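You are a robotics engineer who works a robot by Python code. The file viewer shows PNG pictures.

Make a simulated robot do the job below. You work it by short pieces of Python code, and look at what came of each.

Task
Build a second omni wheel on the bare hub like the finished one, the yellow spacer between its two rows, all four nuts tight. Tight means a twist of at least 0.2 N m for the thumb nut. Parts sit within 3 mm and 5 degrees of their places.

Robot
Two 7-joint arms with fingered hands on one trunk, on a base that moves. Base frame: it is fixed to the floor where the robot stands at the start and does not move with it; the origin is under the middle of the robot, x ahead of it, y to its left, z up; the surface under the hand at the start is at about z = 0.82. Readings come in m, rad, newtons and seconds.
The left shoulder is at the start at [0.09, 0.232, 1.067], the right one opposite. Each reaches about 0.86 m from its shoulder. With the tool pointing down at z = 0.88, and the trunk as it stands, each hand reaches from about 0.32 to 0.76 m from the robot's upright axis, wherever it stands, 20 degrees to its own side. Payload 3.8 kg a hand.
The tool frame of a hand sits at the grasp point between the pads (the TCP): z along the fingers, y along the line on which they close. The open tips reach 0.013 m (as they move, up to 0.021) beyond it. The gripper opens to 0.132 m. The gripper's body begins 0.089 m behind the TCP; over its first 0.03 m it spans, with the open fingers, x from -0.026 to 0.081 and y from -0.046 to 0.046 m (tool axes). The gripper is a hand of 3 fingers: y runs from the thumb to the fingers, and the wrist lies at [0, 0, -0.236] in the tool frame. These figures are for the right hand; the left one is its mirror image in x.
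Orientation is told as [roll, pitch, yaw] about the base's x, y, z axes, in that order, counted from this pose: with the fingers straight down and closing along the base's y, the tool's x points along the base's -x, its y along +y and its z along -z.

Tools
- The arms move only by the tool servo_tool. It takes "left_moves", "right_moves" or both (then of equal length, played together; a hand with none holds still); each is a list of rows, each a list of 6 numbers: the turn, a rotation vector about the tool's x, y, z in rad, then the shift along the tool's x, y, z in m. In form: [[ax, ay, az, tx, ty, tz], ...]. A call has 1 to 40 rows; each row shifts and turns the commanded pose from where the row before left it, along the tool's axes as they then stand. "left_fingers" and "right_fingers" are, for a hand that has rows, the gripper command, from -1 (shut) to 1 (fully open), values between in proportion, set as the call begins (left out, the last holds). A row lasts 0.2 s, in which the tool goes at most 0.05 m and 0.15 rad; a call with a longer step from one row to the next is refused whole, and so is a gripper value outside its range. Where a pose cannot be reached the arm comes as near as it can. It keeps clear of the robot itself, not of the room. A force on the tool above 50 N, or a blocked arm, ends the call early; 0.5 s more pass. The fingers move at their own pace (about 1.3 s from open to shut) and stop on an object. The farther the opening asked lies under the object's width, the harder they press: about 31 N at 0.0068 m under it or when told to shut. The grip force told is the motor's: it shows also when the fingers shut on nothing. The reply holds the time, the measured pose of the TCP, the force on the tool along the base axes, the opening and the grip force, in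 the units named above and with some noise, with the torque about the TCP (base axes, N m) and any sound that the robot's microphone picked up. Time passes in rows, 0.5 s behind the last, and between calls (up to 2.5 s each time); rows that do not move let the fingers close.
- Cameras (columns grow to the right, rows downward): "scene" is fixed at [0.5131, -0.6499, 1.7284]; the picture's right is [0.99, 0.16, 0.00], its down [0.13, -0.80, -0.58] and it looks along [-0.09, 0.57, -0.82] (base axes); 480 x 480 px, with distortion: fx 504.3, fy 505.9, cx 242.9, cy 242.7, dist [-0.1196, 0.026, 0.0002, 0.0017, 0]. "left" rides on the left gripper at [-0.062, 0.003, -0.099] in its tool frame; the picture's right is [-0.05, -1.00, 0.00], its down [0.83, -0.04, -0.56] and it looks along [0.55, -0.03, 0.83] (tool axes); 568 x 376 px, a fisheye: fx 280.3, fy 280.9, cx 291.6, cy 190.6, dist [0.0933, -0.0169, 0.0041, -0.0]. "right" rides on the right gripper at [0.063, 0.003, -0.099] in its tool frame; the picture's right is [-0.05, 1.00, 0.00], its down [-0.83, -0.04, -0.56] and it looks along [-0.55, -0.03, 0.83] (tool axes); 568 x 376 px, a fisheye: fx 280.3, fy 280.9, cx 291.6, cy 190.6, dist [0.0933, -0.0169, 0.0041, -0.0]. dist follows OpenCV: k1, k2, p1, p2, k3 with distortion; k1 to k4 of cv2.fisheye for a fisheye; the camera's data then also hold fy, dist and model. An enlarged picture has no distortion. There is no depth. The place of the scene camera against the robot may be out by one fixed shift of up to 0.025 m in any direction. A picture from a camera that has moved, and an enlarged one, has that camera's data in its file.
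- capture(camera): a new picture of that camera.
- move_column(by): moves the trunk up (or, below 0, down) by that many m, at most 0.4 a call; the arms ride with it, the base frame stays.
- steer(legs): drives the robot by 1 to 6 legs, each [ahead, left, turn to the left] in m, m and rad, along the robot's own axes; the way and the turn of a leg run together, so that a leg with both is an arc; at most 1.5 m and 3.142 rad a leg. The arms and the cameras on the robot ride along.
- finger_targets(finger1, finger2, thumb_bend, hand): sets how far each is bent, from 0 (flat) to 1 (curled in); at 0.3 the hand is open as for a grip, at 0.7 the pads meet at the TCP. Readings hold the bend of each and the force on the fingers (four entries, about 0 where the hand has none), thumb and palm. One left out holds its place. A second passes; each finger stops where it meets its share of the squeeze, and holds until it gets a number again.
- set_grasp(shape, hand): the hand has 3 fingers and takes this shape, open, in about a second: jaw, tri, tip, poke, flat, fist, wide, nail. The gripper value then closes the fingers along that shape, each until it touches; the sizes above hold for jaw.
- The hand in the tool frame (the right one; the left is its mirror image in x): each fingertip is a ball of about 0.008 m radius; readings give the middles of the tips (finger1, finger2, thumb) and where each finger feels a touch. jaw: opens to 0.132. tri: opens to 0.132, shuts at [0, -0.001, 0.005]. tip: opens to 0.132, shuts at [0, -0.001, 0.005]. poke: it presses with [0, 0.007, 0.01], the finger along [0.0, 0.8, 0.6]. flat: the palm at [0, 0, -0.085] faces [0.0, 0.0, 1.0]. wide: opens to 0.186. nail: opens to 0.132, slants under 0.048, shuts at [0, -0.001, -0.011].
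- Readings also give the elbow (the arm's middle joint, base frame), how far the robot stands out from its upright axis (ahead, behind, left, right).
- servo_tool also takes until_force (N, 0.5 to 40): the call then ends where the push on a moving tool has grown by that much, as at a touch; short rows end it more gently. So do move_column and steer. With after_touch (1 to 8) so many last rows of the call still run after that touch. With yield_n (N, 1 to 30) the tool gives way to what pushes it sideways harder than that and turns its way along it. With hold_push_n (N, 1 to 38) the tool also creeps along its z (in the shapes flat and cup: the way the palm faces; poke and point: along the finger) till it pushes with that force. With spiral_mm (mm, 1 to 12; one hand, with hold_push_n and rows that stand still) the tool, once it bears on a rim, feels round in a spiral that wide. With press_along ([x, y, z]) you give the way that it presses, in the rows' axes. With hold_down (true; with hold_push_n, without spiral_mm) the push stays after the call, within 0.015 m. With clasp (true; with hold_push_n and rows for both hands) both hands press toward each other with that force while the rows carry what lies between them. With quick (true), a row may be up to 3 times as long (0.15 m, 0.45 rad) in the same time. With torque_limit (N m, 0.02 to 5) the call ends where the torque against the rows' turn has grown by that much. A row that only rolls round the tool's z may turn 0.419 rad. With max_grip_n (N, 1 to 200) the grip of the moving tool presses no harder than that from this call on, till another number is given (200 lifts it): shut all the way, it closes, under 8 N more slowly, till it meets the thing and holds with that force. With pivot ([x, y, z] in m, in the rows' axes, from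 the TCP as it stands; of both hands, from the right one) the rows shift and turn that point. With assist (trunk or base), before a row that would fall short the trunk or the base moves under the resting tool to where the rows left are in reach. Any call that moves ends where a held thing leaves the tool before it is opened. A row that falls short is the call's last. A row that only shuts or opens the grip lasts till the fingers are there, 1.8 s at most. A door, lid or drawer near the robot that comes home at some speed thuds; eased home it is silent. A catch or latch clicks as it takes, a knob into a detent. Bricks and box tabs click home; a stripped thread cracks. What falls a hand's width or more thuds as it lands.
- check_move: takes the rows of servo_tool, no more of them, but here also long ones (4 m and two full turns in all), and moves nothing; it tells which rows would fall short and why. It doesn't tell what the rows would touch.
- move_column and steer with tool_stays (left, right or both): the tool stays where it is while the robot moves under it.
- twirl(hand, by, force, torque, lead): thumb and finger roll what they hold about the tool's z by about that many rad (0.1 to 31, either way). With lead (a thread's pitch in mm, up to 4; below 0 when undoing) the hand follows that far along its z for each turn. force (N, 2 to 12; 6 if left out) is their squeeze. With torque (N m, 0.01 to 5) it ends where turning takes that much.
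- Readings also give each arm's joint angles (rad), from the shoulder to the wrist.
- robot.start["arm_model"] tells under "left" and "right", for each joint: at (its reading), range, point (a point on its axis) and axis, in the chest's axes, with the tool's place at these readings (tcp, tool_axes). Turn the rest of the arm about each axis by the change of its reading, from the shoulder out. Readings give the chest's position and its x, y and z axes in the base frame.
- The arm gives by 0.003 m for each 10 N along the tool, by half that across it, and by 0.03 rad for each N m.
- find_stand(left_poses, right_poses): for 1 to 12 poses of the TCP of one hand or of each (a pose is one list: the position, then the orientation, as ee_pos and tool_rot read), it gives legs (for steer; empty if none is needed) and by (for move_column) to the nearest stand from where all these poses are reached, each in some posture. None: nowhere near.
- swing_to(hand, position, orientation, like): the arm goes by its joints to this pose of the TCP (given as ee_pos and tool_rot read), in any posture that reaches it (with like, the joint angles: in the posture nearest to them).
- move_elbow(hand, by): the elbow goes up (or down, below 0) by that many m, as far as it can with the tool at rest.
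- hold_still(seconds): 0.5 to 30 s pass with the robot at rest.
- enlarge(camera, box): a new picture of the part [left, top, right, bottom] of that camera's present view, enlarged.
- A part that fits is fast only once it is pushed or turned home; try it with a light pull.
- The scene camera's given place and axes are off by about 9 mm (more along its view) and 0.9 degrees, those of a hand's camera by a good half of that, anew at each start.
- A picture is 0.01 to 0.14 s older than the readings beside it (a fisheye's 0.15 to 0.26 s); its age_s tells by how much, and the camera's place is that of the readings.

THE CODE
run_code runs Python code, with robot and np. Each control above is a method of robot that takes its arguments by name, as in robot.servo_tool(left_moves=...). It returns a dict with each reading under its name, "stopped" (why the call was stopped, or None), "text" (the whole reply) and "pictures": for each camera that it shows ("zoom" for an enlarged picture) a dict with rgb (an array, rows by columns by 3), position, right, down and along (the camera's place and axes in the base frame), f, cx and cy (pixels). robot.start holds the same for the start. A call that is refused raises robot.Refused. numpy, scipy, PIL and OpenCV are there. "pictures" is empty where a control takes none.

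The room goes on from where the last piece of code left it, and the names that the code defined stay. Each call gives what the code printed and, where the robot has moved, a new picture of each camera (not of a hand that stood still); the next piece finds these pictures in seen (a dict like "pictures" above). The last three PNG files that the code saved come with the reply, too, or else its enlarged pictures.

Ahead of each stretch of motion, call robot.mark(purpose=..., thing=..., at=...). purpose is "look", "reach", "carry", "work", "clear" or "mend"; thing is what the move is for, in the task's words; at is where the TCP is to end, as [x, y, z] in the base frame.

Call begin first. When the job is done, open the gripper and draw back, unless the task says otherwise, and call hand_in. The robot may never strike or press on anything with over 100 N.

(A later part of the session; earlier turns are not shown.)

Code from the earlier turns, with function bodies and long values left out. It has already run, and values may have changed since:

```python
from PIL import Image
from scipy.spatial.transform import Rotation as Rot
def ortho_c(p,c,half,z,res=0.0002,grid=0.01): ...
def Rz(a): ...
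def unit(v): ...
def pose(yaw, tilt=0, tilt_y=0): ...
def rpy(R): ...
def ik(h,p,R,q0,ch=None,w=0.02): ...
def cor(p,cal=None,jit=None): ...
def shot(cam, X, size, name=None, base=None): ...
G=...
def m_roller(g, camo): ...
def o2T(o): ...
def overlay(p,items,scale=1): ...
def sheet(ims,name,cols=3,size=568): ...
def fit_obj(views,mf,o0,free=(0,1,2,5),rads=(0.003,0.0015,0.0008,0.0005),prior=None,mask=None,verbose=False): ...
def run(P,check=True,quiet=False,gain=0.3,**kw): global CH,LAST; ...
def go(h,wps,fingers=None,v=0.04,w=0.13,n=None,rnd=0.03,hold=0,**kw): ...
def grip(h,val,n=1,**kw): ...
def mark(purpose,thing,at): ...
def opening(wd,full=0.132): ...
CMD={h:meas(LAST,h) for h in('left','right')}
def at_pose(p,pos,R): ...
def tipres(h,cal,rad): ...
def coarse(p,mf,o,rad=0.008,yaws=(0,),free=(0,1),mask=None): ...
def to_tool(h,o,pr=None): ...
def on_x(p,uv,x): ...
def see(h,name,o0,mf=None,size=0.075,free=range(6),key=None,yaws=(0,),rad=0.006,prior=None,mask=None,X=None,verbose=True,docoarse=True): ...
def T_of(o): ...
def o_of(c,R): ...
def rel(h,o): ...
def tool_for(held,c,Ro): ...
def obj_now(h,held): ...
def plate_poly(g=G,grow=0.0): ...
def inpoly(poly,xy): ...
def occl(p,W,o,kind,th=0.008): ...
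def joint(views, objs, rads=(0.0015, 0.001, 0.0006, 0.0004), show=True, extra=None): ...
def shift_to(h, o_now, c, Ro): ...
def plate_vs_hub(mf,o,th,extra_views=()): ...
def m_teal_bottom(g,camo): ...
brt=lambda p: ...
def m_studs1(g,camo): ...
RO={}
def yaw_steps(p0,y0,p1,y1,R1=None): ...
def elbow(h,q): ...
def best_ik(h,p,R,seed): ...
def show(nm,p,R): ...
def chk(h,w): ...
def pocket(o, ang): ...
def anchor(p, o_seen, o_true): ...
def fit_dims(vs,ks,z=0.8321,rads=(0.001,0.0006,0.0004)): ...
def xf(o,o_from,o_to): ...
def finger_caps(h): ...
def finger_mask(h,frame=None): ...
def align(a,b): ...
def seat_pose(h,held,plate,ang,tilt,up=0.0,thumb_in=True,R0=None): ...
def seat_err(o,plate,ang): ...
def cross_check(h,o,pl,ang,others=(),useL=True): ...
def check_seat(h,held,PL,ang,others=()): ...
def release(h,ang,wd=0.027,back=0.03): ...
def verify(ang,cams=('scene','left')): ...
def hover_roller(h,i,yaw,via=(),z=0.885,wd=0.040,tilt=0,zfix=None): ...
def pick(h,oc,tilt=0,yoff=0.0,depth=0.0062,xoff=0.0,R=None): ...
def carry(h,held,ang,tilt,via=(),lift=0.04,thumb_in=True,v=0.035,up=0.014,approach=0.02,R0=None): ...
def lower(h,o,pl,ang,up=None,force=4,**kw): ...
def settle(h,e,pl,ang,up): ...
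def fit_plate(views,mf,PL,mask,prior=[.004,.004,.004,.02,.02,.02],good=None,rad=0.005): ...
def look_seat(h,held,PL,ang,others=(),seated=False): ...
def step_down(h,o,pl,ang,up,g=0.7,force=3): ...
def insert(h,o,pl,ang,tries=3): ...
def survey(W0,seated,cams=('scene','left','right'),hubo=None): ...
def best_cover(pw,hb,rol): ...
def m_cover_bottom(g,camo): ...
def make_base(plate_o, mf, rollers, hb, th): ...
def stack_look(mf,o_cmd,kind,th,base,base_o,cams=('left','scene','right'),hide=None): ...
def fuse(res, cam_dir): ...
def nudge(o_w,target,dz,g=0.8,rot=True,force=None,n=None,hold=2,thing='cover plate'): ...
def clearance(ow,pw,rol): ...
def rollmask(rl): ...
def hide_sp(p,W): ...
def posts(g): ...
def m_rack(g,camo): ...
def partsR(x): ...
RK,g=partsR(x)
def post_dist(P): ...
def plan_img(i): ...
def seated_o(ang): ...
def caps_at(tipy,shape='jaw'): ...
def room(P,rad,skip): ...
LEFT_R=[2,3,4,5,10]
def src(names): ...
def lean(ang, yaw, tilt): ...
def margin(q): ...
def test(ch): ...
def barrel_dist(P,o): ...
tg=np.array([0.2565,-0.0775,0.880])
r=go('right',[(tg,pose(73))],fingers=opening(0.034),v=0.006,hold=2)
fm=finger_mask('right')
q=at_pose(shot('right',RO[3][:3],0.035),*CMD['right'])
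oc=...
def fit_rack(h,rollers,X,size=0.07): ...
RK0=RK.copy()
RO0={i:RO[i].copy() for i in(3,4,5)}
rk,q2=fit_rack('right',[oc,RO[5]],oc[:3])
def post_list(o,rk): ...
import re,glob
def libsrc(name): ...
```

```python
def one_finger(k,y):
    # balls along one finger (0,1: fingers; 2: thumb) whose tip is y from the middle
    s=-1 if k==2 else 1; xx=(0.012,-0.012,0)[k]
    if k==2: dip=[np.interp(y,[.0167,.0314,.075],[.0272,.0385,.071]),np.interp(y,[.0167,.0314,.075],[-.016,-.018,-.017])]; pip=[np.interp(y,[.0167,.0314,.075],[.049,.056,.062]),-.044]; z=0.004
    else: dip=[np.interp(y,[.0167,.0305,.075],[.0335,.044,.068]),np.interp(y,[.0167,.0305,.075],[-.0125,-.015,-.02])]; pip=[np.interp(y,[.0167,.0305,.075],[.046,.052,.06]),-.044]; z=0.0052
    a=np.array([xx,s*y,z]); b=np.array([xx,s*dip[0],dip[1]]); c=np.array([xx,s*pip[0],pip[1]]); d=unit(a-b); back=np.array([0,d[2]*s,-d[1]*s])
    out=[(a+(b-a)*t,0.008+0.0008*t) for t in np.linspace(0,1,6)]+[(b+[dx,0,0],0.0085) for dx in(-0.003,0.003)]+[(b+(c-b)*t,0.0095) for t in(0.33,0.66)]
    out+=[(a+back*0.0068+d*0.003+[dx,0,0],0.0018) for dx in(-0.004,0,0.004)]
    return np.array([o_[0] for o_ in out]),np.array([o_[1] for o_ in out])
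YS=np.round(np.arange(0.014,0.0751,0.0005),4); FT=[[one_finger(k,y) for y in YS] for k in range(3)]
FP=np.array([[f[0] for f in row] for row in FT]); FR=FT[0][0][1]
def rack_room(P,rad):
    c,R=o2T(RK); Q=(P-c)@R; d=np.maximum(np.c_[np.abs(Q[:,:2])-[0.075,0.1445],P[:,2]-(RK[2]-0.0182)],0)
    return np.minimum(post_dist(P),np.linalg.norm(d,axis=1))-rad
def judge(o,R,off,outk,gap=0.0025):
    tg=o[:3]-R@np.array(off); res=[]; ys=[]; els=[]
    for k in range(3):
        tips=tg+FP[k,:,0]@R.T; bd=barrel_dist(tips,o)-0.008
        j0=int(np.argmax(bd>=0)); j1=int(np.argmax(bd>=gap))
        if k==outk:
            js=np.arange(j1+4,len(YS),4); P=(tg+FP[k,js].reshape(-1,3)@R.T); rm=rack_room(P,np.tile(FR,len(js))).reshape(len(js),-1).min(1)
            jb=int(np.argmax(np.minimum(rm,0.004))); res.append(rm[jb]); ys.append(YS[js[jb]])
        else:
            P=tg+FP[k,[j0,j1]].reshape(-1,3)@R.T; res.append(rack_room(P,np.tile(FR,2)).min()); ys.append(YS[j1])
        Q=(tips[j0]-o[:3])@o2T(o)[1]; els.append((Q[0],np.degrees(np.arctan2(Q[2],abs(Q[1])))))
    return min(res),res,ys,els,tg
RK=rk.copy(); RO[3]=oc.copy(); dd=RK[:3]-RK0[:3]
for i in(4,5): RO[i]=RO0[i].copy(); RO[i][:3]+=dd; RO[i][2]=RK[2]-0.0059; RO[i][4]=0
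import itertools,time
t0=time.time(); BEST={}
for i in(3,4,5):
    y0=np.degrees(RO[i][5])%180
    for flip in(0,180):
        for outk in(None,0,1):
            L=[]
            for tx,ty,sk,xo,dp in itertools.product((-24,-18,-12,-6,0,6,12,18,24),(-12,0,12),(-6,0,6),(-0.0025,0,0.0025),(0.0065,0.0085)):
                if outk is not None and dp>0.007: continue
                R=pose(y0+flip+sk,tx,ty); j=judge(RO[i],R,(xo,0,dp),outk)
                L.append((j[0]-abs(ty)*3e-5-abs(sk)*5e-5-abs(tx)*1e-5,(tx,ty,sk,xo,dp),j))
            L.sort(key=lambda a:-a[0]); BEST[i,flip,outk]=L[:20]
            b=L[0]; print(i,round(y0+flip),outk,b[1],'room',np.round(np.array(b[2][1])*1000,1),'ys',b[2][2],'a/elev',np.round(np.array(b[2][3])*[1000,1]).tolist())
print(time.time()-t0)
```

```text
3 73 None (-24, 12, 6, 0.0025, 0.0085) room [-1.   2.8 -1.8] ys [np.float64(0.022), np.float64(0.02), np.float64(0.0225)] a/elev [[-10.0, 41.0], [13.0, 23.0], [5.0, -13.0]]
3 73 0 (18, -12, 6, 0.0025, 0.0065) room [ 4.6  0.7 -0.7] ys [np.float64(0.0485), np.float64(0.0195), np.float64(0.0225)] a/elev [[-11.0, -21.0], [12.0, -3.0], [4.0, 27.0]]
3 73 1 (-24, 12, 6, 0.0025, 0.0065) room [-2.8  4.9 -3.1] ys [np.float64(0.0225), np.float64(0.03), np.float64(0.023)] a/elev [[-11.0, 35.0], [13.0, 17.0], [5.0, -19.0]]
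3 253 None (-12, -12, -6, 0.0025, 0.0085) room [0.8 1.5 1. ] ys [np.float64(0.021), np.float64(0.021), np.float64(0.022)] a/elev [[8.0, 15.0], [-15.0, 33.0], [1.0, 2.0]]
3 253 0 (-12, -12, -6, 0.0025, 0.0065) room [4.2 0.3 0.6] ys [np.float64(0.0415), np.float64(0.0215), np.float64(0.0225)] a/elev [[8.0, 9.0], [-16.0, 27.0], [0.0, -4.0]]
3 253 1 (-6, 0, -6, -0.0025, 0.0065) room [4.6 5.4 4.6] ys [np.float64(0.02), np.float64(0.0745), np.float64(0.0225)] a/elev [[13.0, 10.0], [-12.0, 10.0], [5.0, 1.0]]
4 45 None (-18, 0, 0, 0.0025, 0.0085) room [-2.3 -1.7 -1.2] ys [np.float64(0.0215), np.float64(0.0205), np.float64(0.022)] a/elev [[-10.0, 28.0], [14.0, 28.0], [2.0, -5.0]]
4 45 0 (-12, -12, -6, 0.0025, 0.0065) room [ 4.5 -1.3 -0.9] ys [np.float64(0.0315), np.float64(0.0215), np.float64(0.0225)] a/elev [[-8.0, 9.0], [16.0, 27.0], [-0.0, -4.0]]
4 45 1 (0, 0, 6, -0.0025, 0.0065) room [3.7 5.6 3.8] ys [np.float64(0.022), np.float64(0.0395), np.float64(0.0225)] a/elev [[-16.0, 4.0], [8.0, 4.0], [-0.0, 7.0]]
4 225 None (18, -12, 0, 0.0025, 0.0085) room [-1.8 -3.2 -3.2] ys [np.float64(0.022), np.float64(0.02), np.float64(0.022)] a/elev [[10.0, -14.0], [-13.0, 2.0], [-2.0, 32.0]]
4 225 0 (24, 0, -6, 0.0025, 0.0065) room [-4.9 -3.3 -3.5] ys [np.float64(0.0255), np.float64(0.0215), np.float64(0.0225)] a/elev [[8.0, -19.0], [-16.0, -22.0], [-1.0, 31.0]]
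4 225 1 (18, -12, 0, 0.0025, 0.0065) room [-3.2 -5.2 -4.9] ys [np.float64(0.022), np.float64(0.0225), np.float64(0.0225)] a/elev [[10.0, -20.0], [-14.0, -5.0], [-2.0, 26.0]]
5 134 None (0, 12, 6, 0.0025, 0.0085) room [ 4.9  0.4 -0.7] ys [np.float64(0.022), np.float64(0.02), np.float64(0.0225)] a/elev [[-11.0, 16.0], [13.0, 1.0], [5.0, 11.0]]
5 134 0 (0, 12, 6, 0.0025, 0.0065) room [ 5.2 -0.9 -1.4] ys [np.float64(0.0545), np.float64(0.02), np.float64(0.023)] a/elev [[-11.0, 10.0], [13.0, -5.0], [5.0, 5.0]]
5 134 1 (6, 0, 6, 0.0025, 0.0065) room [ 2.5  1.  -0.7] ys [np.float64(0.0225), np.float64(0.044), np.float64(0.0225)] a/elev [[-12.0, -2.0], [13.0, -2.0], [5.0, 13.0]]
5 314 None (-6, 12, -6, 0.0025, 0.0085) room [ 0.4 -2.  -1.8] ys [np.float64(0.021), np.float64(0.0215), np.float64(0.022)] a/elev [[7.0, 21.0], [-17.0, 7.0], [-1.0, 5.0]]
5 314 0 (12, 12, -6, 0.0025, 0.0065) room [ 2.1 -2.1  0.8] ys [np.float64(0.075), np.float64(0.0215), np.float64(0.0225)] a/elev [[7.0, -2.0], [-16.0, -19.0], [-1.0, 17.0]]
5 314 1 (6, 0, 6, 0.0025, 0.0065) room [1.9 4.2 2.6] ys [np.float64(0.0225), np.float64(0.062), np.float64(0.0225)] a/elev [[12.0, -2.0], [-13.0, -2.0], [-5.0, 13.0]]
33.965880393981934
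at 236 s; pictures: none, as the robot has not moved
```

```python
def refine(i,flip,outk,amax=0.0145,txs=(-12,-8,-4,0,4,8,12),tys=(-8,0,8),sks=(-9,-6,-3,0,3,6,9),xos=(-0.004,-0.003,-0.002,-0.001,0,0.001,0.002,0.003,0.004),dps=(0.0065,),gap=0.0025,top=3,o=None):
    o=RO[i] if o is None else o; y0=np.degrees(o[5])%180; L=[]
    for tx,ty,sk,xo,dp in itertools.product(txs,tys,sks,xos,dps):
        R=pose(y0+flip+sk,tx,ty); j=judge(o,R,(xo,0,dp),outk,gap)
        a=np.abs(np.array(j[3])[:,0])
        if a[:2].max()>amax or a[2]>0.0062: continue
        L.append((j[0]-abs(ty)*6e-5-abs(sk)*5e-5-abs(tx)*2e-5,(round(y0+flip+sk,1),tx,ty,xo,dp),j))
    L.sort(key=lambda a:-a[0])
    for b in L[:top]:
        R=pose(*b[1][:3]); q7=1.59-np.radians(b[1][0]-73)-(b[2][4][1]+0.077)*-2.2*0
        q,e=ik('right',b[2][4],R,[2.4,1.35,-1.76,2.1,-1.27,1.3,np.clip(q7,-2.9,2.9)])
        print(i,outk,b[1],'room',np.round(np.array(b[2][1])*1000,1),'ys',np.array(b[2][2]),'a/elev',np.round(np.array(b[2][3])*[1000,1]).tolist(),'ik',round(e,4),np.round(q,2))
    return L
L4=refine(4,0,1); L3=refine(3,180,1); L5=refine(5,180,1); L5b=refine(5,0,None,dps=(0.0065,0.008),gap=0.002,tys=(0,8),sks=(0,3,6,9,12),txs=(0,4,8,12,16))
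```

```text
4 1 (np.float64(45.2), 0, 0, -0.002, 0.0065) room [1.4 5.4 3.6] ys [0.021  0.04   0.0225] a/elev [[-14.0, 4.0], [10.0, 4.0], [-2.0, 7.0]] ik 0.0002 [ 2.31  1.86 -1.87  2.27 -1.42  1.34  1.61]
4 1 (np.float64(45.2), 4, 0, -0.002, 0.0065) room [1.4 4.1 5.2] ys [0.021  0.054  0.0225] a/elev [[-14.0, 0.0], [10.0, -0.0], [-2.0, 11.0]] ik 0.0 [ 2.33  1.86 -1.88  2.33 -1.5   1.34  1.68]
4 1 (np.float64(45.2), -4, 0, -0.002, 0.0065) room [1.4 5.2 2.3] ys [0.021  0.04   0.0225] a/elev [[-14.0, 8.0], [10.0, 8.0], [-2.0, 3.0]] ik 0.0002 [ 2.29  1.86 -1.86  2.21 -1.34  1.34  1.54]
3 1 (np.float64(247.0), -4, 0, -0.003, 0.0065) room [4.9 4.6 5.4] ys [0.0195 0.0745 0.0225] a/elev [[13.0, 8.0], [-11.0, 8.0], [5.0, 3.0]] ik 0.0002 [ 2.37  1.3  -1.81  2.27 -1.45  1.24 -1.34]
3 1 (np.float64(247.0), -4, 0, -0.004, 0.0065) room [5.8 4.3 5.4] ys [0.0195 0.0745 0.0225] a/elev [[14.0, 8.0], [-10.0, 8.0], [6.0, 3.0]] ik 0.0002 [ 2.37  1.29 -1.81  2.27 -1.45  1.24 -1.34]
3 1 (np.float64(247.0), -4, 8, -0.003, 0.0065) room [4.6 4.6 4.9] ys [0.0195 0.0745 0.0225] a/elev [[13.0, 14.0], [-11.0, 4.0], [5.0, 4.0]] ik 0.0 [ 2.34  1.42 -1.8   2.34 -1.51  1.12 -1.37]
5 1 (np.float64(322.7), 0, 0, 0.003, 0.0065) room [3.4 4.5 3. ] ys [0.023  0.0435 0.023 ] a/elev [[12.0, 4.0], [-12.0, 4.0], [-6.0, 7.0]] ik 0.0217 [ 1.59  1.35 -0.9   2.01 -1.57  1.68 -2.98]
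5 1 (np.float64(322.7), 4, 0, 0.003, 0.0065) room [3.  4.1 3.5] ys [0.023  0.0615 0.023 ] a/elev [[12.0, -0.0], [-12.0, 0.0], [-6.0, 11.0]] ik 0.0195 [ 1.62  1.3  -0.92  1.96 -1.57  1.76 -2.98]
5 1 (np.float64(322.7), 4, 0, 0.002, 0.0065) room [3.4 4.1 2.6] ys [0.023  0.0635 0.023 ] a/elev [[13.0, -0.0], [-11.0, 0.0], [-5.0, 11.0]] ik 0.0189 [ 1.62  1.3  -0.92  1.96 -1.57  1.76 -2.98]
5 None (np.float64(139.7), 4, 0, 0.004, 0.008) room [3.2 0.2 0.9] ys [0.022  0.0185 0.022 ] a/elev [[-10.0, 4.0], [14.0, 5.0], [6.0, 16.0]] ik 0.0 [ 2.28  1.5  -1.81  2.02 -1.36  1.22  0.06]
5 None (np.float64(142.7), 0, 0, 0.003, 0.008) room [6.6 0.2 0.3] ys [0.0225 0.0185 0.022 ] a/elev [[-12.0, 8.0], [12.0, 9.0], [6.0, 12.0]] ik 0.0 [ 2.29  1.45 -1.82  1.98 -1.34  1.29  0.01]
5 None (np.float64(139.7), 0, 0, 0.004, 0.008) room [ 4.7  1.9 -0. ] ys [0.022  0.0185 0.022 ] a/elev [[-10.0, 8.0], [14.0, 9.0], [6.0, 12.0]] ik 0.0 [ 2.29  1.45 -1.82  1.98 -1.34  1.29  0.07]
at 236 s; pictures: none, as the robot has not moved
```

```python
Rg=pose(47.2,1); j=judge(RO[4],Rg,(-0.0025,0,0.0065),1); print(np.round(np.array(j[1])*1000,1),j[2],np.round(np.array(j[3])*[1000,1]))
hv=np.r_[j[4][:2],0.876]; mark('reach','roller',hv)
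r=go('right',[(hv+[0.002,0.015,0.012],Rg),(hv,Rg)],fingers=opening(0.028),v=0.035,hold=1)
r=robot.finger_targets(hand='right',finger2=0.49); LAST=r; print(r['right_fingertips'],r['right_bend'])
def look_rack(i):
    fm=finger_mask('right'); q=at_pose(shot('right',RO[i][:3],0.035),*CMD['right'])
    oc,info=fit_obj([q],m_roller,coarse(q,m_roller,RO[i],0.005,(-3,0,3),mask=fm),(0,1,2,4,5),rads=(0.002,0.001,0.0006,0.0004),prior=[.005,.005,.001,.03,.1],mask=fm,verbose=True)
    rk,q2=fit_rack('right',[oc]+[RO[k] for k in LEFT_R if k!=i],oc[:3])
    sheet([overlay(q,[(m_roller,oc)]),overlay(q2,[(m_roller,oc),(m_rack,rk,(255,255,0))])],'a.png',2)
    post_list(oc,rk); return oc,rk
oc,rk=look_rack(4); print(RO[4],RK)
```

```text
[2.5 4.9 3.9] [np.float64(0.021), np.float64(0.0395), np.float64(0.0225)] [[-15.   3.]
 [  9.   3.]
 [ -2.   8.]]
right t=238.3 stop=None pos=[ 0.2314 -0.2491  0.8753] rot=[-0.8 -0.1 47.1] F=[1.0, -0.4, -0.4] T=[0.05, 0.01, 0.01] w=0.0282 grip=0.0
   q=[2.347, 1.881, -1.787, 2.269, -1.361, 1.431, 1.574] tips=[[0.0115, 0.022, 0.005], [-0.0117, 0.0223, 0.0053], [0.0002, -0.0227, 0.0035]] ff=[0.0, 0.0, 0.0, 0.0, 0.1, 0.0]
   right joints allow a turn about the tool's z of: [1.396, -4.538]
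   rows 8 err mm [ 1.8  0.9 -0.7] deg [ 0.18  0.11 -0.1 ]
[[0.0115, 0.022, 0.005], [-0.0117, 0.0379, 0.0058], [0.0002, -0.0227, 0.0035]] [0.61, 0.52, 0.62]
[ 0.2305 -0.2492  0.8365] [ 0.      0.3703 45.2896] [(75, 88, 0.46)]
[ 0.2858 -0.1695  0.8424] [ 0.      0.     -6.9994] [(75, 384, 0.42)]
[[0.9, -40.9], [-11.5, -50.5], [-14.9, -46.1], [-2.5, -36.5]] 5.9
[[38.2, -12.0], [25.8, -21.6], [22.4, -17.2], [34.8, -7.6]] 6.2
[[-26.1, -6.0], [-38.5, -15.6], [-41.9, -11.1], [-29.5, -1.5]] 5.8
[[11.2, 22.9], [-1.2, 13.3], [-4.6, 17.7], [7.8, 27.3]] 6.0
[ 0.2314 -0.2483  0.8363  0.      0.      0.7882] [ 0.2871 -0.1691  0.8422  0.      0.     -0.1227]
at 239 s; pictures: scene, right, a.png
```

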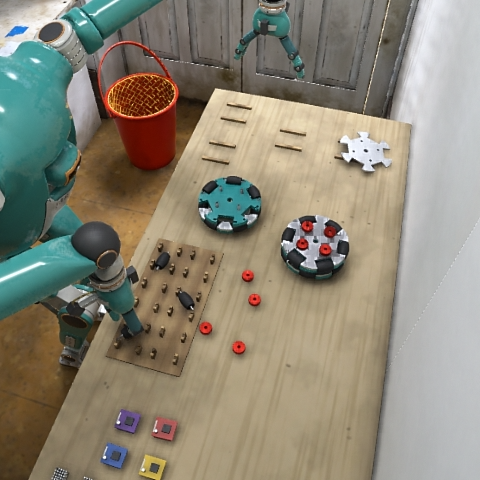

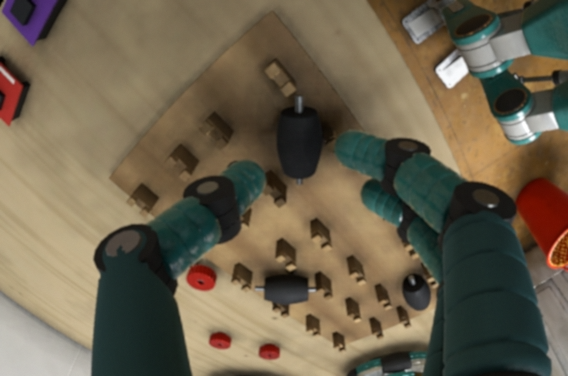

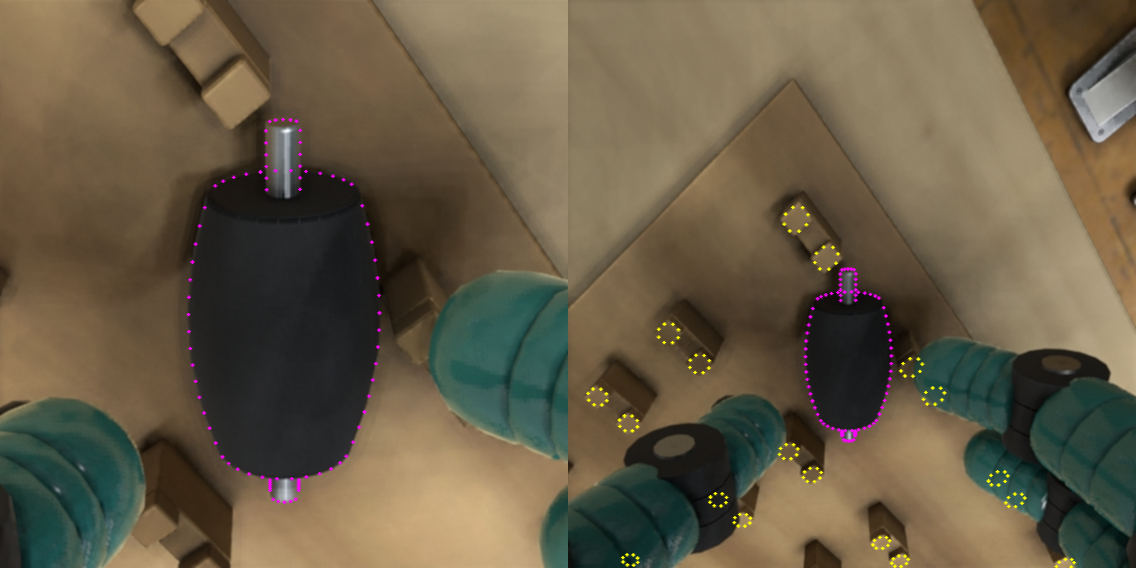

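```python
RK=rk.copy(); RO[4]=oc.copy()
def room_now(o,tg,R):
    t=np.array(LAST['right_fingertips']); out=[]
    for k in range(3):
        P,rad=one_finger(k,abs(t[k,1])); P=tg+P@R.T; out.append((rack_room(P,rad).min(),(barrel_dist(P,o)-rad).min(),((P[0]-o[:3])@o2T(o)[1])[0]))
    return np.round(np.array(out)*1000,1).tolist()
OFF=np.array([-0.0025,0.0003,0.0066]); tg=oc[:3]-Rg@OFF; print(room_now(oc,tg,Rg))
mark('reach','roller',tg)
r=go('right',[(tg+[0,0,0.013],Rg)],v=0.012,hold=2,quiet=True); print(r['right_ee_pos'],CMD['right'][0],r['right_contact_force'])
oc,rk=look_rack(4); RK=rk.copy(); RO[4]=oc.copy()
tg2=oc[:3]-Rg@OFF; print('now off by',np.round((CMD['right'][0]-tg2)*1000,1),room_now(oc,np.r_[CMD['right'][0][:2],tg2[2]],Rg))
```

```text
[[3.2, 3.4, -15.2], [2.6, 18.5, 8.2], [3.1, 3.3, -1.8]]
[0.2295, -0.2494, 0.8573] [ 0.2291 -0.2506  0.8565] [-0.3, 0.1, 0.5]
[ 0.2309 -0.2492  0.8366] [ 0.      0.1305 45.32  ] [(70, 88, 0.37)]
[ 0.2865 -0.1692  0.8421] [ 0.     0.    -6.959] [(109, 384, 0.44)]
[[1.3, -41.0], [-11.1, -50.6], [-14.5, -46.2], [-2.1, -36.5]] 5.5
[[38.7, -12.1], [26.2, -21.7], [22.8, -17.3], [35.2, -7.7]] 5.6
[[-25.7, -6.0], [-38.1, -15.7], [-41.5, -11.2], [-29.1, -1.6]] 5.5
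[[11.6, 22.8], [-0.8, 13.2], [-4.2, 17.6], [8.2, 27.2]] 5.6
now off by [-0.3  0.5 13.3] [[3.6, 3.9, -15.0], [5.3, 23.6, 8.3], [3.8, 2.7, -1.6]]
at 241 s; pictures: scene, right, a.png
```

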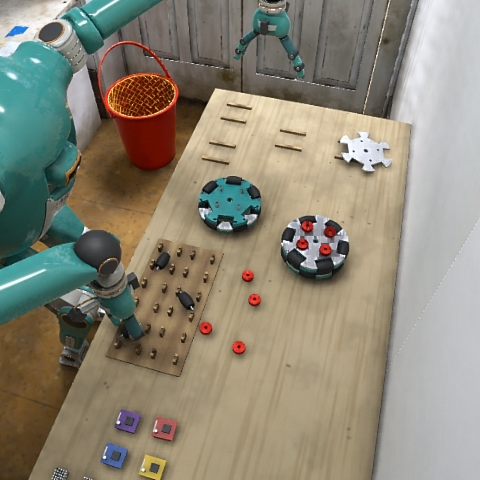

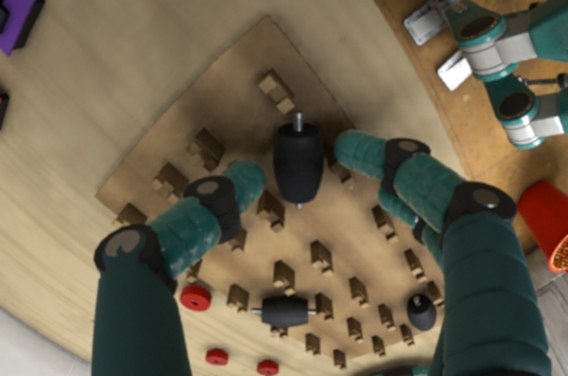

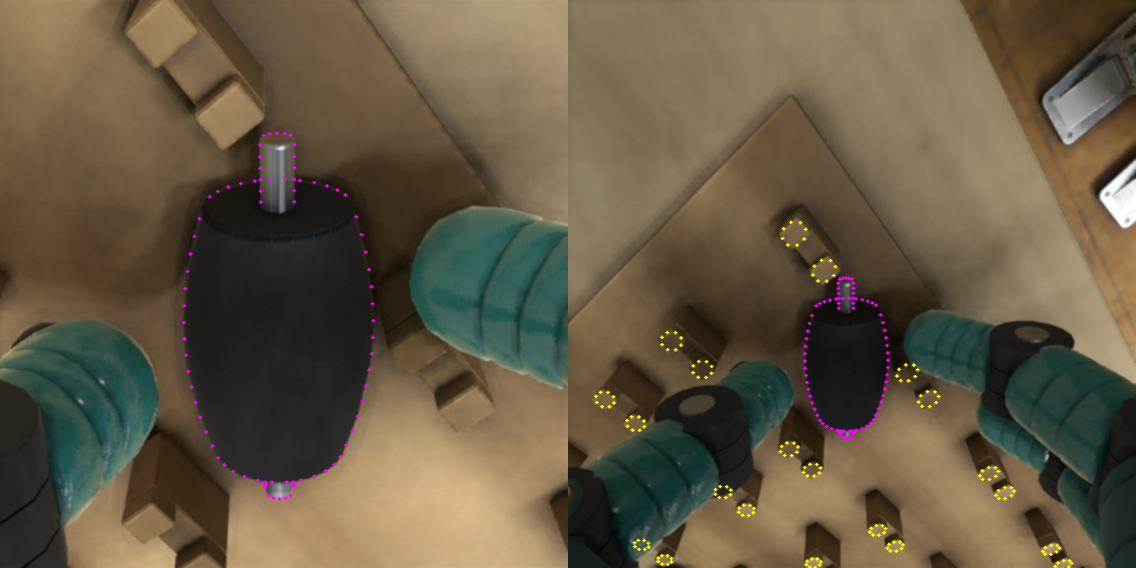

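```python
tg3=CMD['right'][0].copy(); tg3[2]=tg2[2]+0.0002; tg3[:2]+=0.0006*np.array([0.7,0.7])+0.0003*np.array([0.7,-0.7])
mark('reach','roller',tg3)
r=go('right',[(tg3,Rg)],v=0.006,until_force=3,max_grip_n=8,quiet=True); print(r['stopped'],r['right_ee_pos'],r['right_contact_force'],r['right_finger forces'],r['right_fingertips'])
if not r['stopped']:
    r=robot.finger_targets(hand='right',finger1=0.68,thumb_bend=0.68); LAST=r
    print(r['right_fingertips'],r['right_bend'],r['right_finger forces'],r['right_contact_force'],r['right_finger_force'],r['right_width'])
def look_held(o0,rad=0.003):
    fm=finger_mask('right'); q=at_pose(shot('right',o0[:3],0.03),*CMD['right'])
    o,info=fit_obj([q],m_roller,coarse(q,m_roller,o0,rad,(-6,-3,0,3,6),free=None,mask=fm),(0,1,2,4,5),rads=(0.0015,0.001,0.0006,0.0004),prior=[.003,.003,.002,.05,.08],mask=fm)
    held=rel('right',o); print('held',np.round(held[0]*1000,2),np.round(np.degrees(np.arcsin(held[1][1:,0])),2),info)
    return held,o,overlay(q,[(m_roller,o)])
HR,o,im=look_held(oc); sheet([im],'a.png',1)
```

```text
None [0.2293, -0.2494, 0.8435] [-0.4, -0.8, -0.7] [0.0, 0.1, 0.0, 0.0, 0.0, 0.1] [[0.0115, 0.022, 0.005], [-0.0118, 0.0425, 0.0051], [0.0002, -0.0227, 0.0035]]
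[[0.0126, 0.0193, 0.0068], [-0.0118, 0.0425, 0.0051], [0.0, -0.0149, 0.0052]] [0.63, 0.49, 0.68] [3.4, 0.0, 0.0, 0.0, 7.4, 0.0] [3.3, -2.3, 0.4] 5.5 0.0208
held [-3.52  2.48  7.02] [0.5  0.09] [(61, 88, 0.52)]
at 243 s; pictures: scene, right, a.png
```

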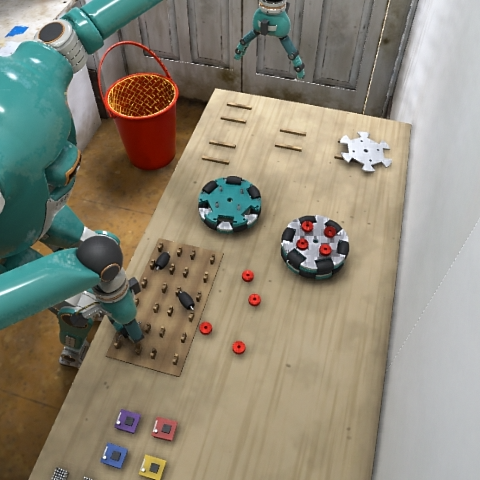

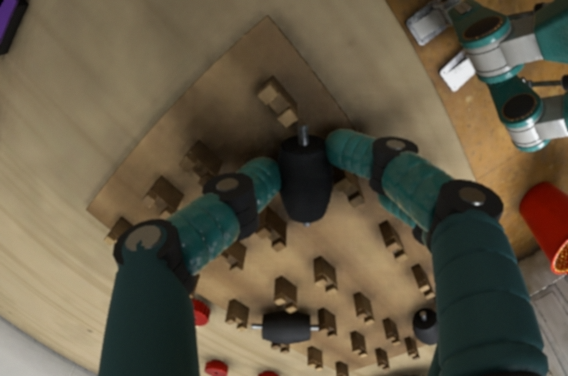

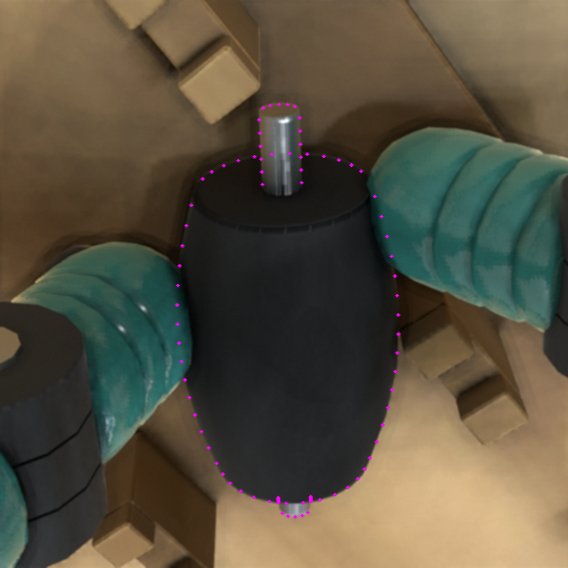

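```python
p,R=CMD['right']; aw=-R[:,1]*0.0016
mark('carry','roller',p+aw+[0,0,0.026])
r=run({'right':[(p+aw*0.8,R),(p+aw+[0,0,0.002],R),(p+aw+[0,0,0.007],R),(p+aw+[0,0,0.015],R),(p+aw+[0,0,0.023],R),(p+aw+[0,0,0.026],R)]},quiet=True)
print(r['stopped'],r['right_fingertips'],r['right_finger forces'],r['right_contact_force'])
H1,o,im1=look_held(obj_now('right',HR))
if r['right_finger forces'][0]>2:
    r=robot.finger_targets(hand='right',finger2=0.68); LAST=r
    print(r['right_fingertips'],r['right_bend'],r['right_finger forces'],r['right_contact_force'],r['right_finger_force'],r['right_width'])
HR,o,im=look_held(o); sheet([im1,im],'a.png',2)
```

```text
None [[0.0117, 0.0222, 0.008], [-0.0118, 0.0425, 0.0051], [0.0005, -0.0111, 0.0027]] [5.1, 0.0, 0.0, 0.1, 4.7, 0.0] [-0.2, -0.1, -0.8]
held [-2.79  6.32  9.45] [1.9  9.16] [(52, 88, 0.53)]
[[0.0121, 0.0189, 0.0075], [-0.0119, 0.0347, 0.0074], [0.0, -0.0132, 0.0049]] [0.63, 0.53, 0.68] [4.2, 0.1, 0.1, 0.0, 3.9, 0.1] [-0.2, -0.4, -0.1] 3.4 0.0197
held [-1.1   2.84  9.49] [-4.18 10.4 ] [(23, 88, 0.56)]
at 246 s; pictures: scene, right, a.png
```

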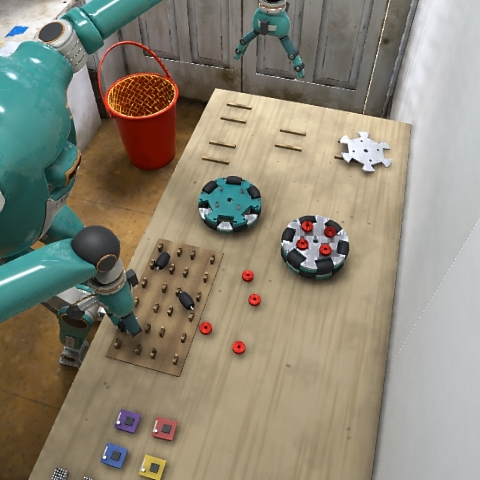

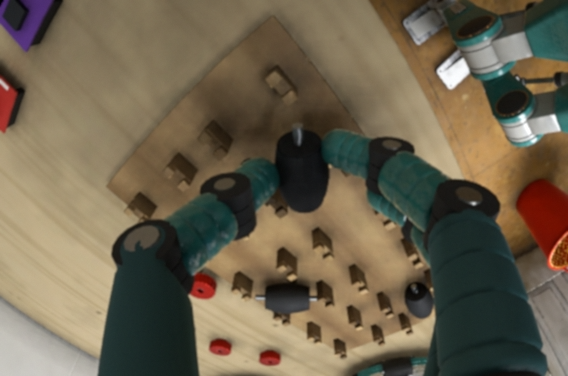

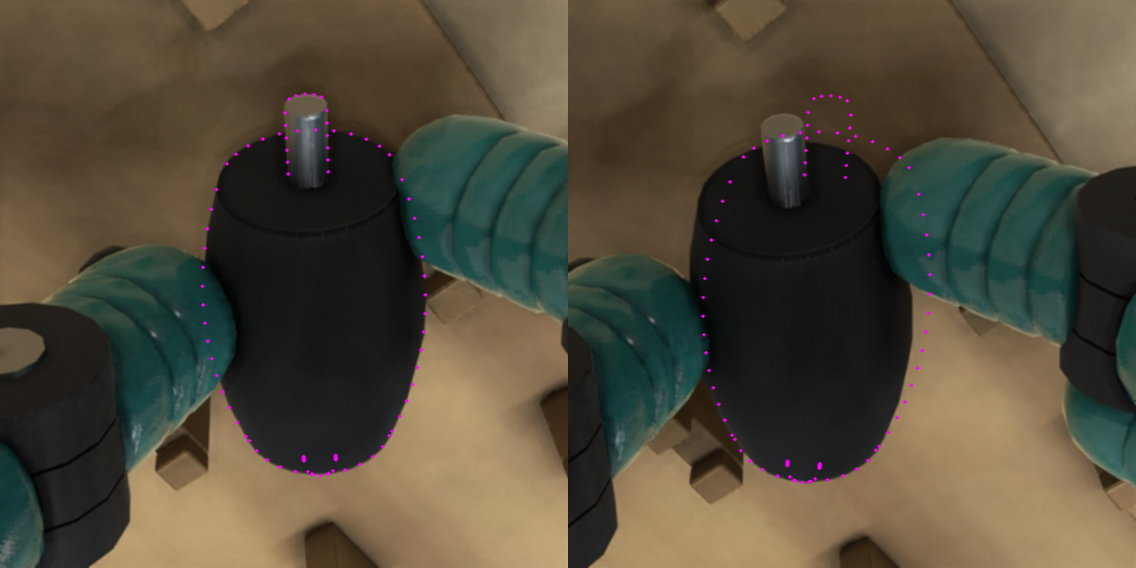

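```python
r=robot.capture(camera='right'); print([k for k in r.keys()][:30]); print(r['text'][:1500])
```

```text
['stopped', 'text', 'taken', 'pictures']
taken
at 246 s; pictures: none, as the robot has not moved
```

```python
p,R=CMD['right']
q=at_pose(shot('right',p+R[:,2]*0.005,0.05),*CMD['right']); s=cor(shot('scene',p,0.05))
sheet([q['rgb'],s['rgb']],'a.png',2)
```

```text
at 246 s; pictures: a.png
```

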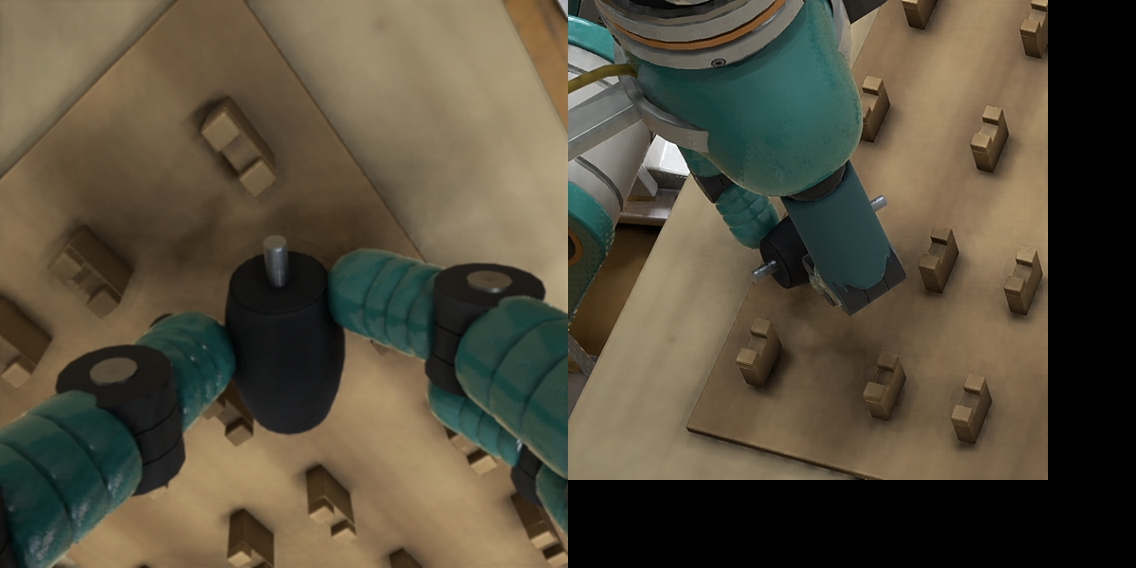

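```python
s=cor(shot('scene',[0.30,-0.33,0.82],0.14))
im=ortho_c(s,(0.30,-0.33),0.14,0.82,res=0.0004,grid=0.02)
Image.fromarray(im).save('a.png')
best=None
for dy in(-0.002,0,0.002):
  for pit in(8,12,16):
    o0=np.array(o); p,R=CMD['right']; Rr=R@Rot.from_euler('y',-np.radians(pit)).as_matrix(); ax=-Rr[:,0]
    o0[:3]=p+R@[-0.003,0.003+dy,0.010]; o0[3:]=[0,-np.arcsin(ax[2]),np.arctan2(ax[1],ax[0])]
    fm=finger_mask('right'); q=at_pose(shot('right',o0[:3],0.03),*CMD['right']) if best is None else q
    o1,info=fit_obj([q],m_roller,o0,(0,1,2,4,5),rads=(0.0015,0.001,0.0006,0.0004),prior=[.003,.003,.002,.08,.08],mask=fm)
    if best is None or info[0][0]>best[0]: best=(info[0][0],o1)
o=best[1]; HR=rel('right',o); print(best[0],o,np.round(HR[0]*1000,2),np.round(np.degrees(np.arcsin(HR[1][1:,0])),2))
sheet([overlay(q,[(m_roller,o)])],'b.png',1)
```

```text
21 [ 0.2307 -0.25    0.8625  0.      0.1302  0.8361] [-1.06  0.65  6.75] [0.86 7.49]
at 246 s; pictures: a.png, b.png
```

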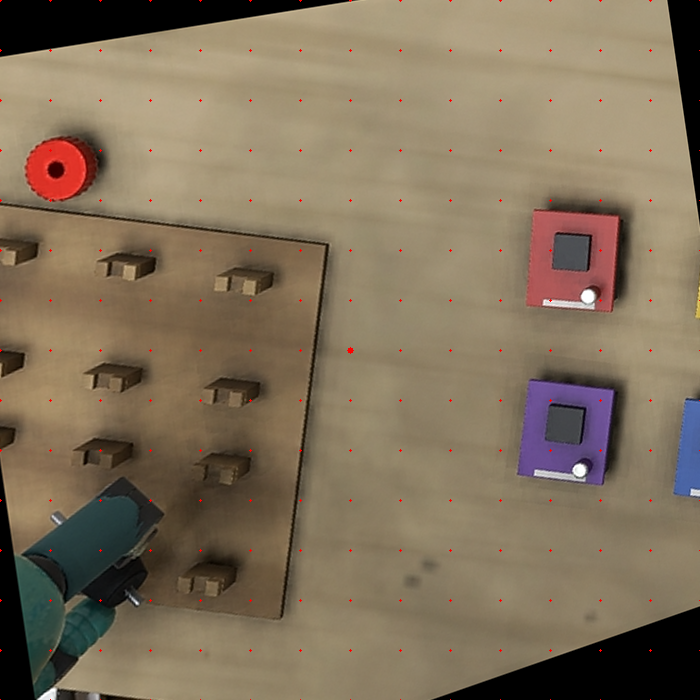

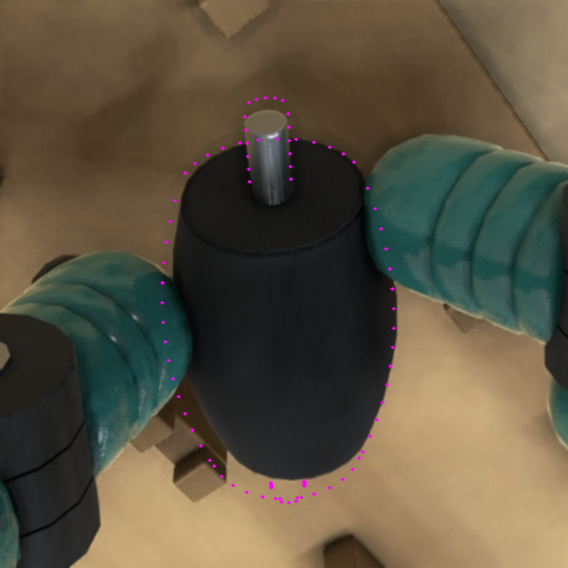

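```python
p,R=CMD['right']; R2=pose(58); sp=np.array([0.247,-0.353,0.0])
mark('mend','roller',[sp[0],sp[1],0.842])
r=go('right',[(p+[0.002,-0.012,0.009],R),(sp+[0,0.008,0.876],R2),(sp+[0,0,0.851],R2)],v=0.018,rnd=0.015,quiet=True)
print(r['stopped'],r['right_ee_pos'],r['right_fingertips'],r['right_finger forces'],r['right_contact_force'])
r=go('right',[(sp+[0,0,0.8405],R2)],v=0.003,until_force=1.5,quiet=True)
print(r['stopped'],r['right_ee_pos'],r['right_fingertips'],r['right_finger forces'],r['right_contact_force'])
q=at_pose(shot('right',CMD['right'][0]-[0,0,0.008],0.04),*CMD['right']); sheet([q['rgb'],shot('scene',sp+[0,0,0.83],0.05)['rgb']],'a.png',2)
```

```text
None [0.2466, -0.3538, 0.8505] [[0.0126, 0.0201, 0.0069], [-0.0117, 0.0243, 0.0059], [0.0, -0.0132, 0.0049]] [4.0, 0.0, 0.1, 0.1, 3.6, 0.1] [0.3, -0.4, 0.2]
stopped in row 6 (right hand): the force on the tool changed by as much as was asked; the commanded pose now lies on the row's line, as far along as the tool got [0.2478, -0.3541, 0.8445] [[0.0117, 0.0178, 0.0076], [-0.0125, 0.0196, 0.0071], [0.0002, -0.0153, 0.0052]] [2.3, 1.2, 0.0, 0.0, 3.5, 0.0] [0.1, 0.4, 0.3]
at 250 s; pictures: scene, right, a.png
```

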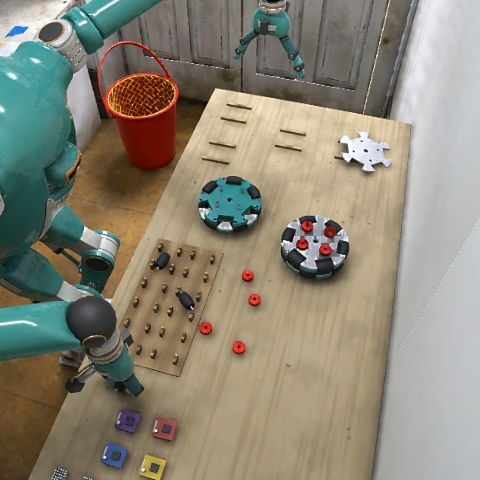

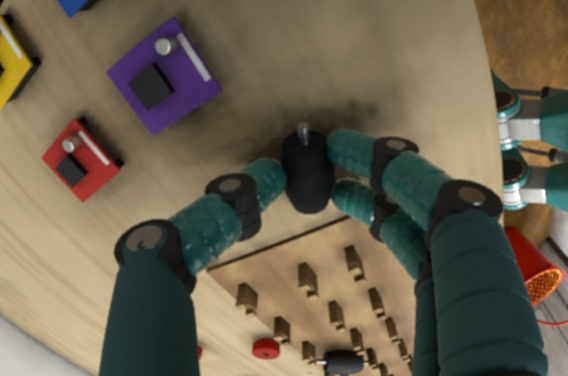

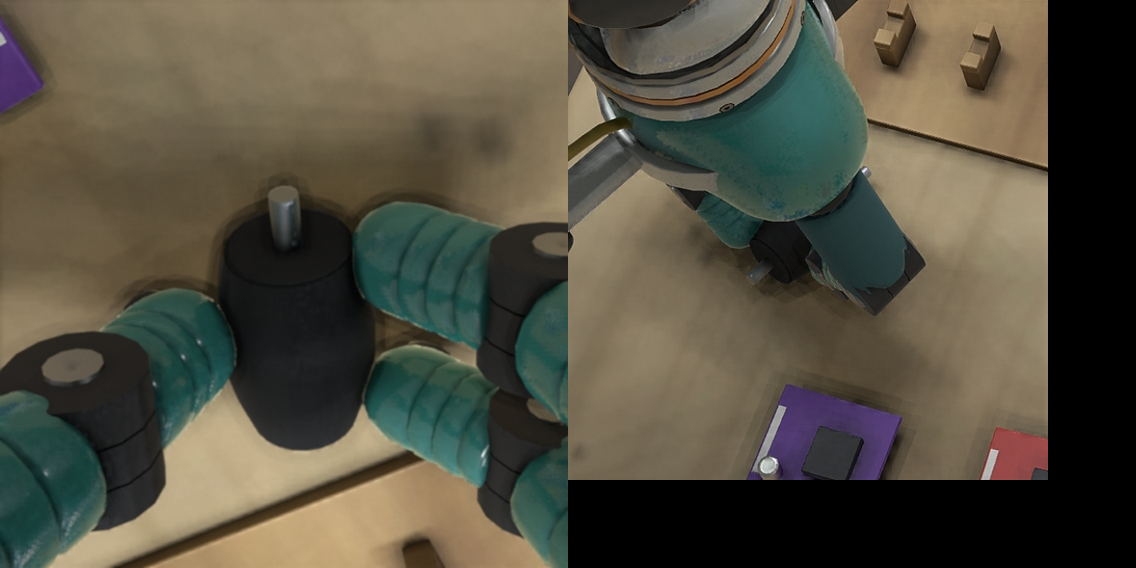

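```python
p,R=CMD['right']; mark('mend','roller',p)
r=grip('right',opening(0.034),n=4,quiet=True); print(r['right_fingertips'],r['right_finger forces'])
o0=np.r_[p+R@[-0.002,0.002,0],0,0,np.radians(58)]; o0[2]=0.8325
fm=finger_mask('right'); q=at_pose(shot('right',o0[:3],0.035),*CMD['right'])
oc,info=fit_obj([q],m_roller,coarse(q,m_roller,o0,0.006,(-6,-3,0,3,6),mask=fm),(0,1,2,4,5),rads=(0.002,0.001,0.0006,0.0004),prior=[.005,.005,.0015,.05,.1],mask=fm,verbose=True)
print(np.round(to_tool('right',oc)[:3]*1000,2)); sheet([overlay(q,[(m_roller,oc)])],'a.png',1)
```

```text
[[0.0117, 0.0254, 0.0063], [-0.0125, 0.0245, 0.0051], [0.0004, -0.0257, 0.0036]] [0.0, 0.0, 0.0, 0.0, 0.1, 0.0]
[ 0.2449 -0.3514  0.8328] [ 0.      0.3947 60.4471] [(72, 88, 0.42)]
[-0.75  3.93 11.69]
at 251 s; pictures: scene, right, a.png
```

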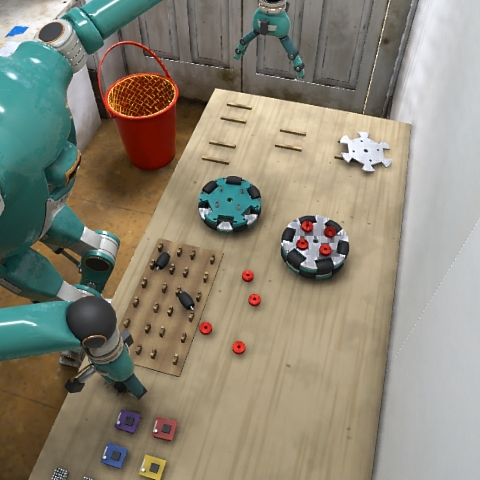

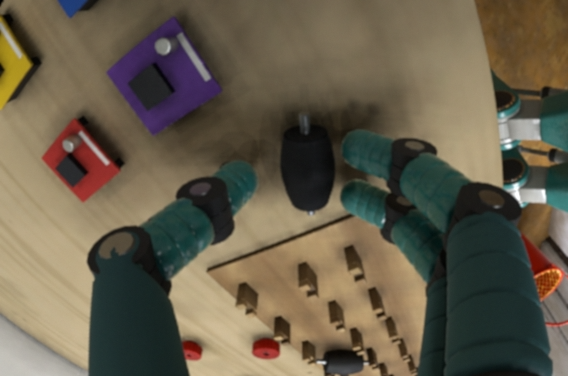

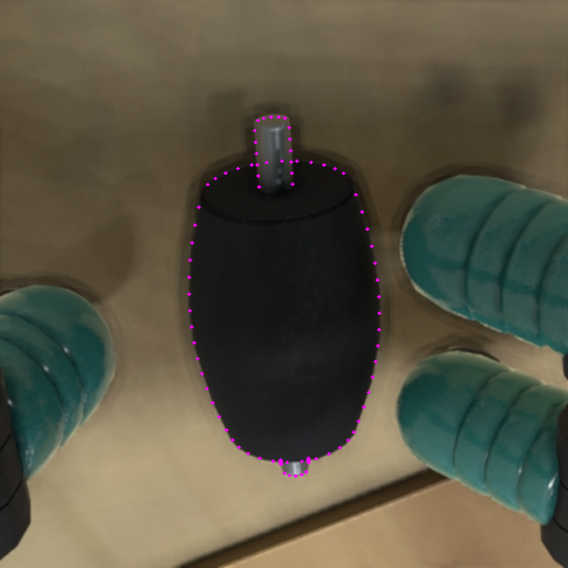

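```python
def regrip(oc,depth=0.0068):
    yw0=np.degrees(rpy(CMD['right'][1])[2]); yw=np.degrees(oc[5]); yw+=180*np.round((yw0-yw)/180)
    Rg=pose(yw); tg=oc[:3]-Rg@np.array([0,0.0003,depth]); mark('reach','roller',tg)
    r=go('right',[(tg,Rg)],v=0.004,quiet=True)
    r=grip('right',opening(0.012),n=3,max_grip_n=8,quiet=True); print('width',r['right_width'],r['right_finger forces'],r['right_contact_force'],r['right_fingertips'])
    return look_held(oc)
HR,o,im=regrip(oc); sheet([im],'a.png',1)
```

```text
width 0.0201 [3.2, 3.0, 0.1, 0.0, 5.7, 0.1] [-0.6, -0.1, 0.0] [[0.0119, 0.0172, 0.0041], [-0.0115, 0.0167, 0.0043], [0.0007, -0.0178, 0.0035]]
held [1.14 0.19 6.61] [ 1.29 -0.33] [(63, 88, 0.47)]
at 254 s; pictures: scene, right, a.png
```

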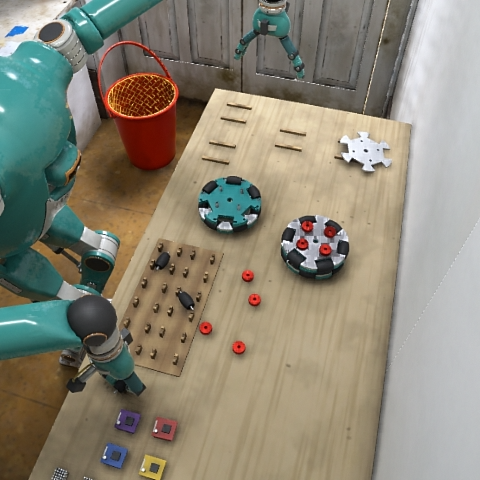

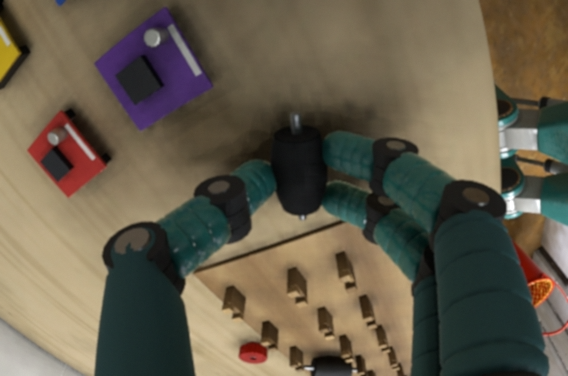

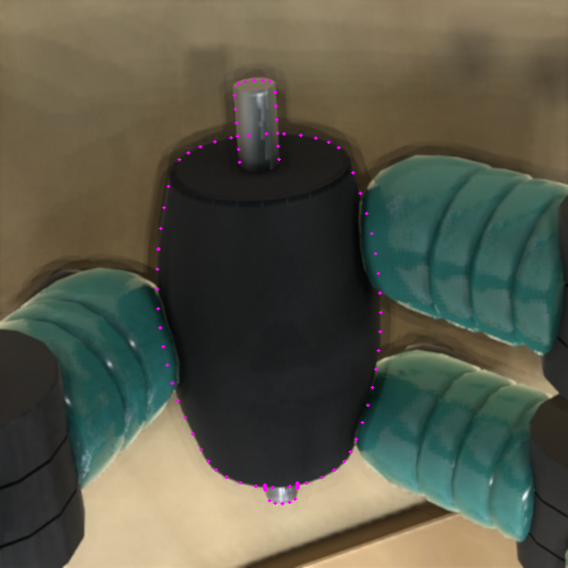

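```python
ANG_=210; LEFT_R.remove(4)
via=[(np.array([0.275,-0.2,0.91]),lean(210,85,4)),(np.array([0.31,-0.01,0.928]),lean(210,114,22))]
o,pl,ims=carry('right',HR,210,28,via,up=0.021,lift=0.045)
sheet(ims,'a.png',2)
```

```text
right t=257.8 stop=None pos=[0.3177 0.0519 0.8913] rot=[-28.   -0.3 118. ] F=[-0.2, -0.1, -0.1] T=[-0.02, -0.02, -0.02] w=0.0202 grip=8.6
   q=[2.292, 1.094, -1.564, 2.251, -1.819, 1.15, 1.271] tips=[[0.0119, 0.0172, 0.0041], [-0.0121, 0.0159, 0.0056], [0.0004, -0.0173, 0.0035]] ff=[3.1, 3.0, 0.0, 0.1, 5.5, 0.0]
   right joints allow a turn about the tool's z of: [1.745, -4.363]
   rows 18 err mm [-1.1 -0.2 -0.1] deg [0.01 0.05 0.02]
roller [(54, 88, 0.59)] in tool [1.64 0.14 5.76] plate [0.3745 0.0809 0.8682] [-0.26 -0.21 89.28] [(217, 370, 0.33), (43, 370, 0.44)]
radial, axial, up mm; yaw, pitch deg: [ 0.26 -0.61 20.92  0.37  0.38]  if unshifted [-0.1  -1.11 20.14 -0.03  0.05]
at 258 s; pictures: scene, right, a.png
```

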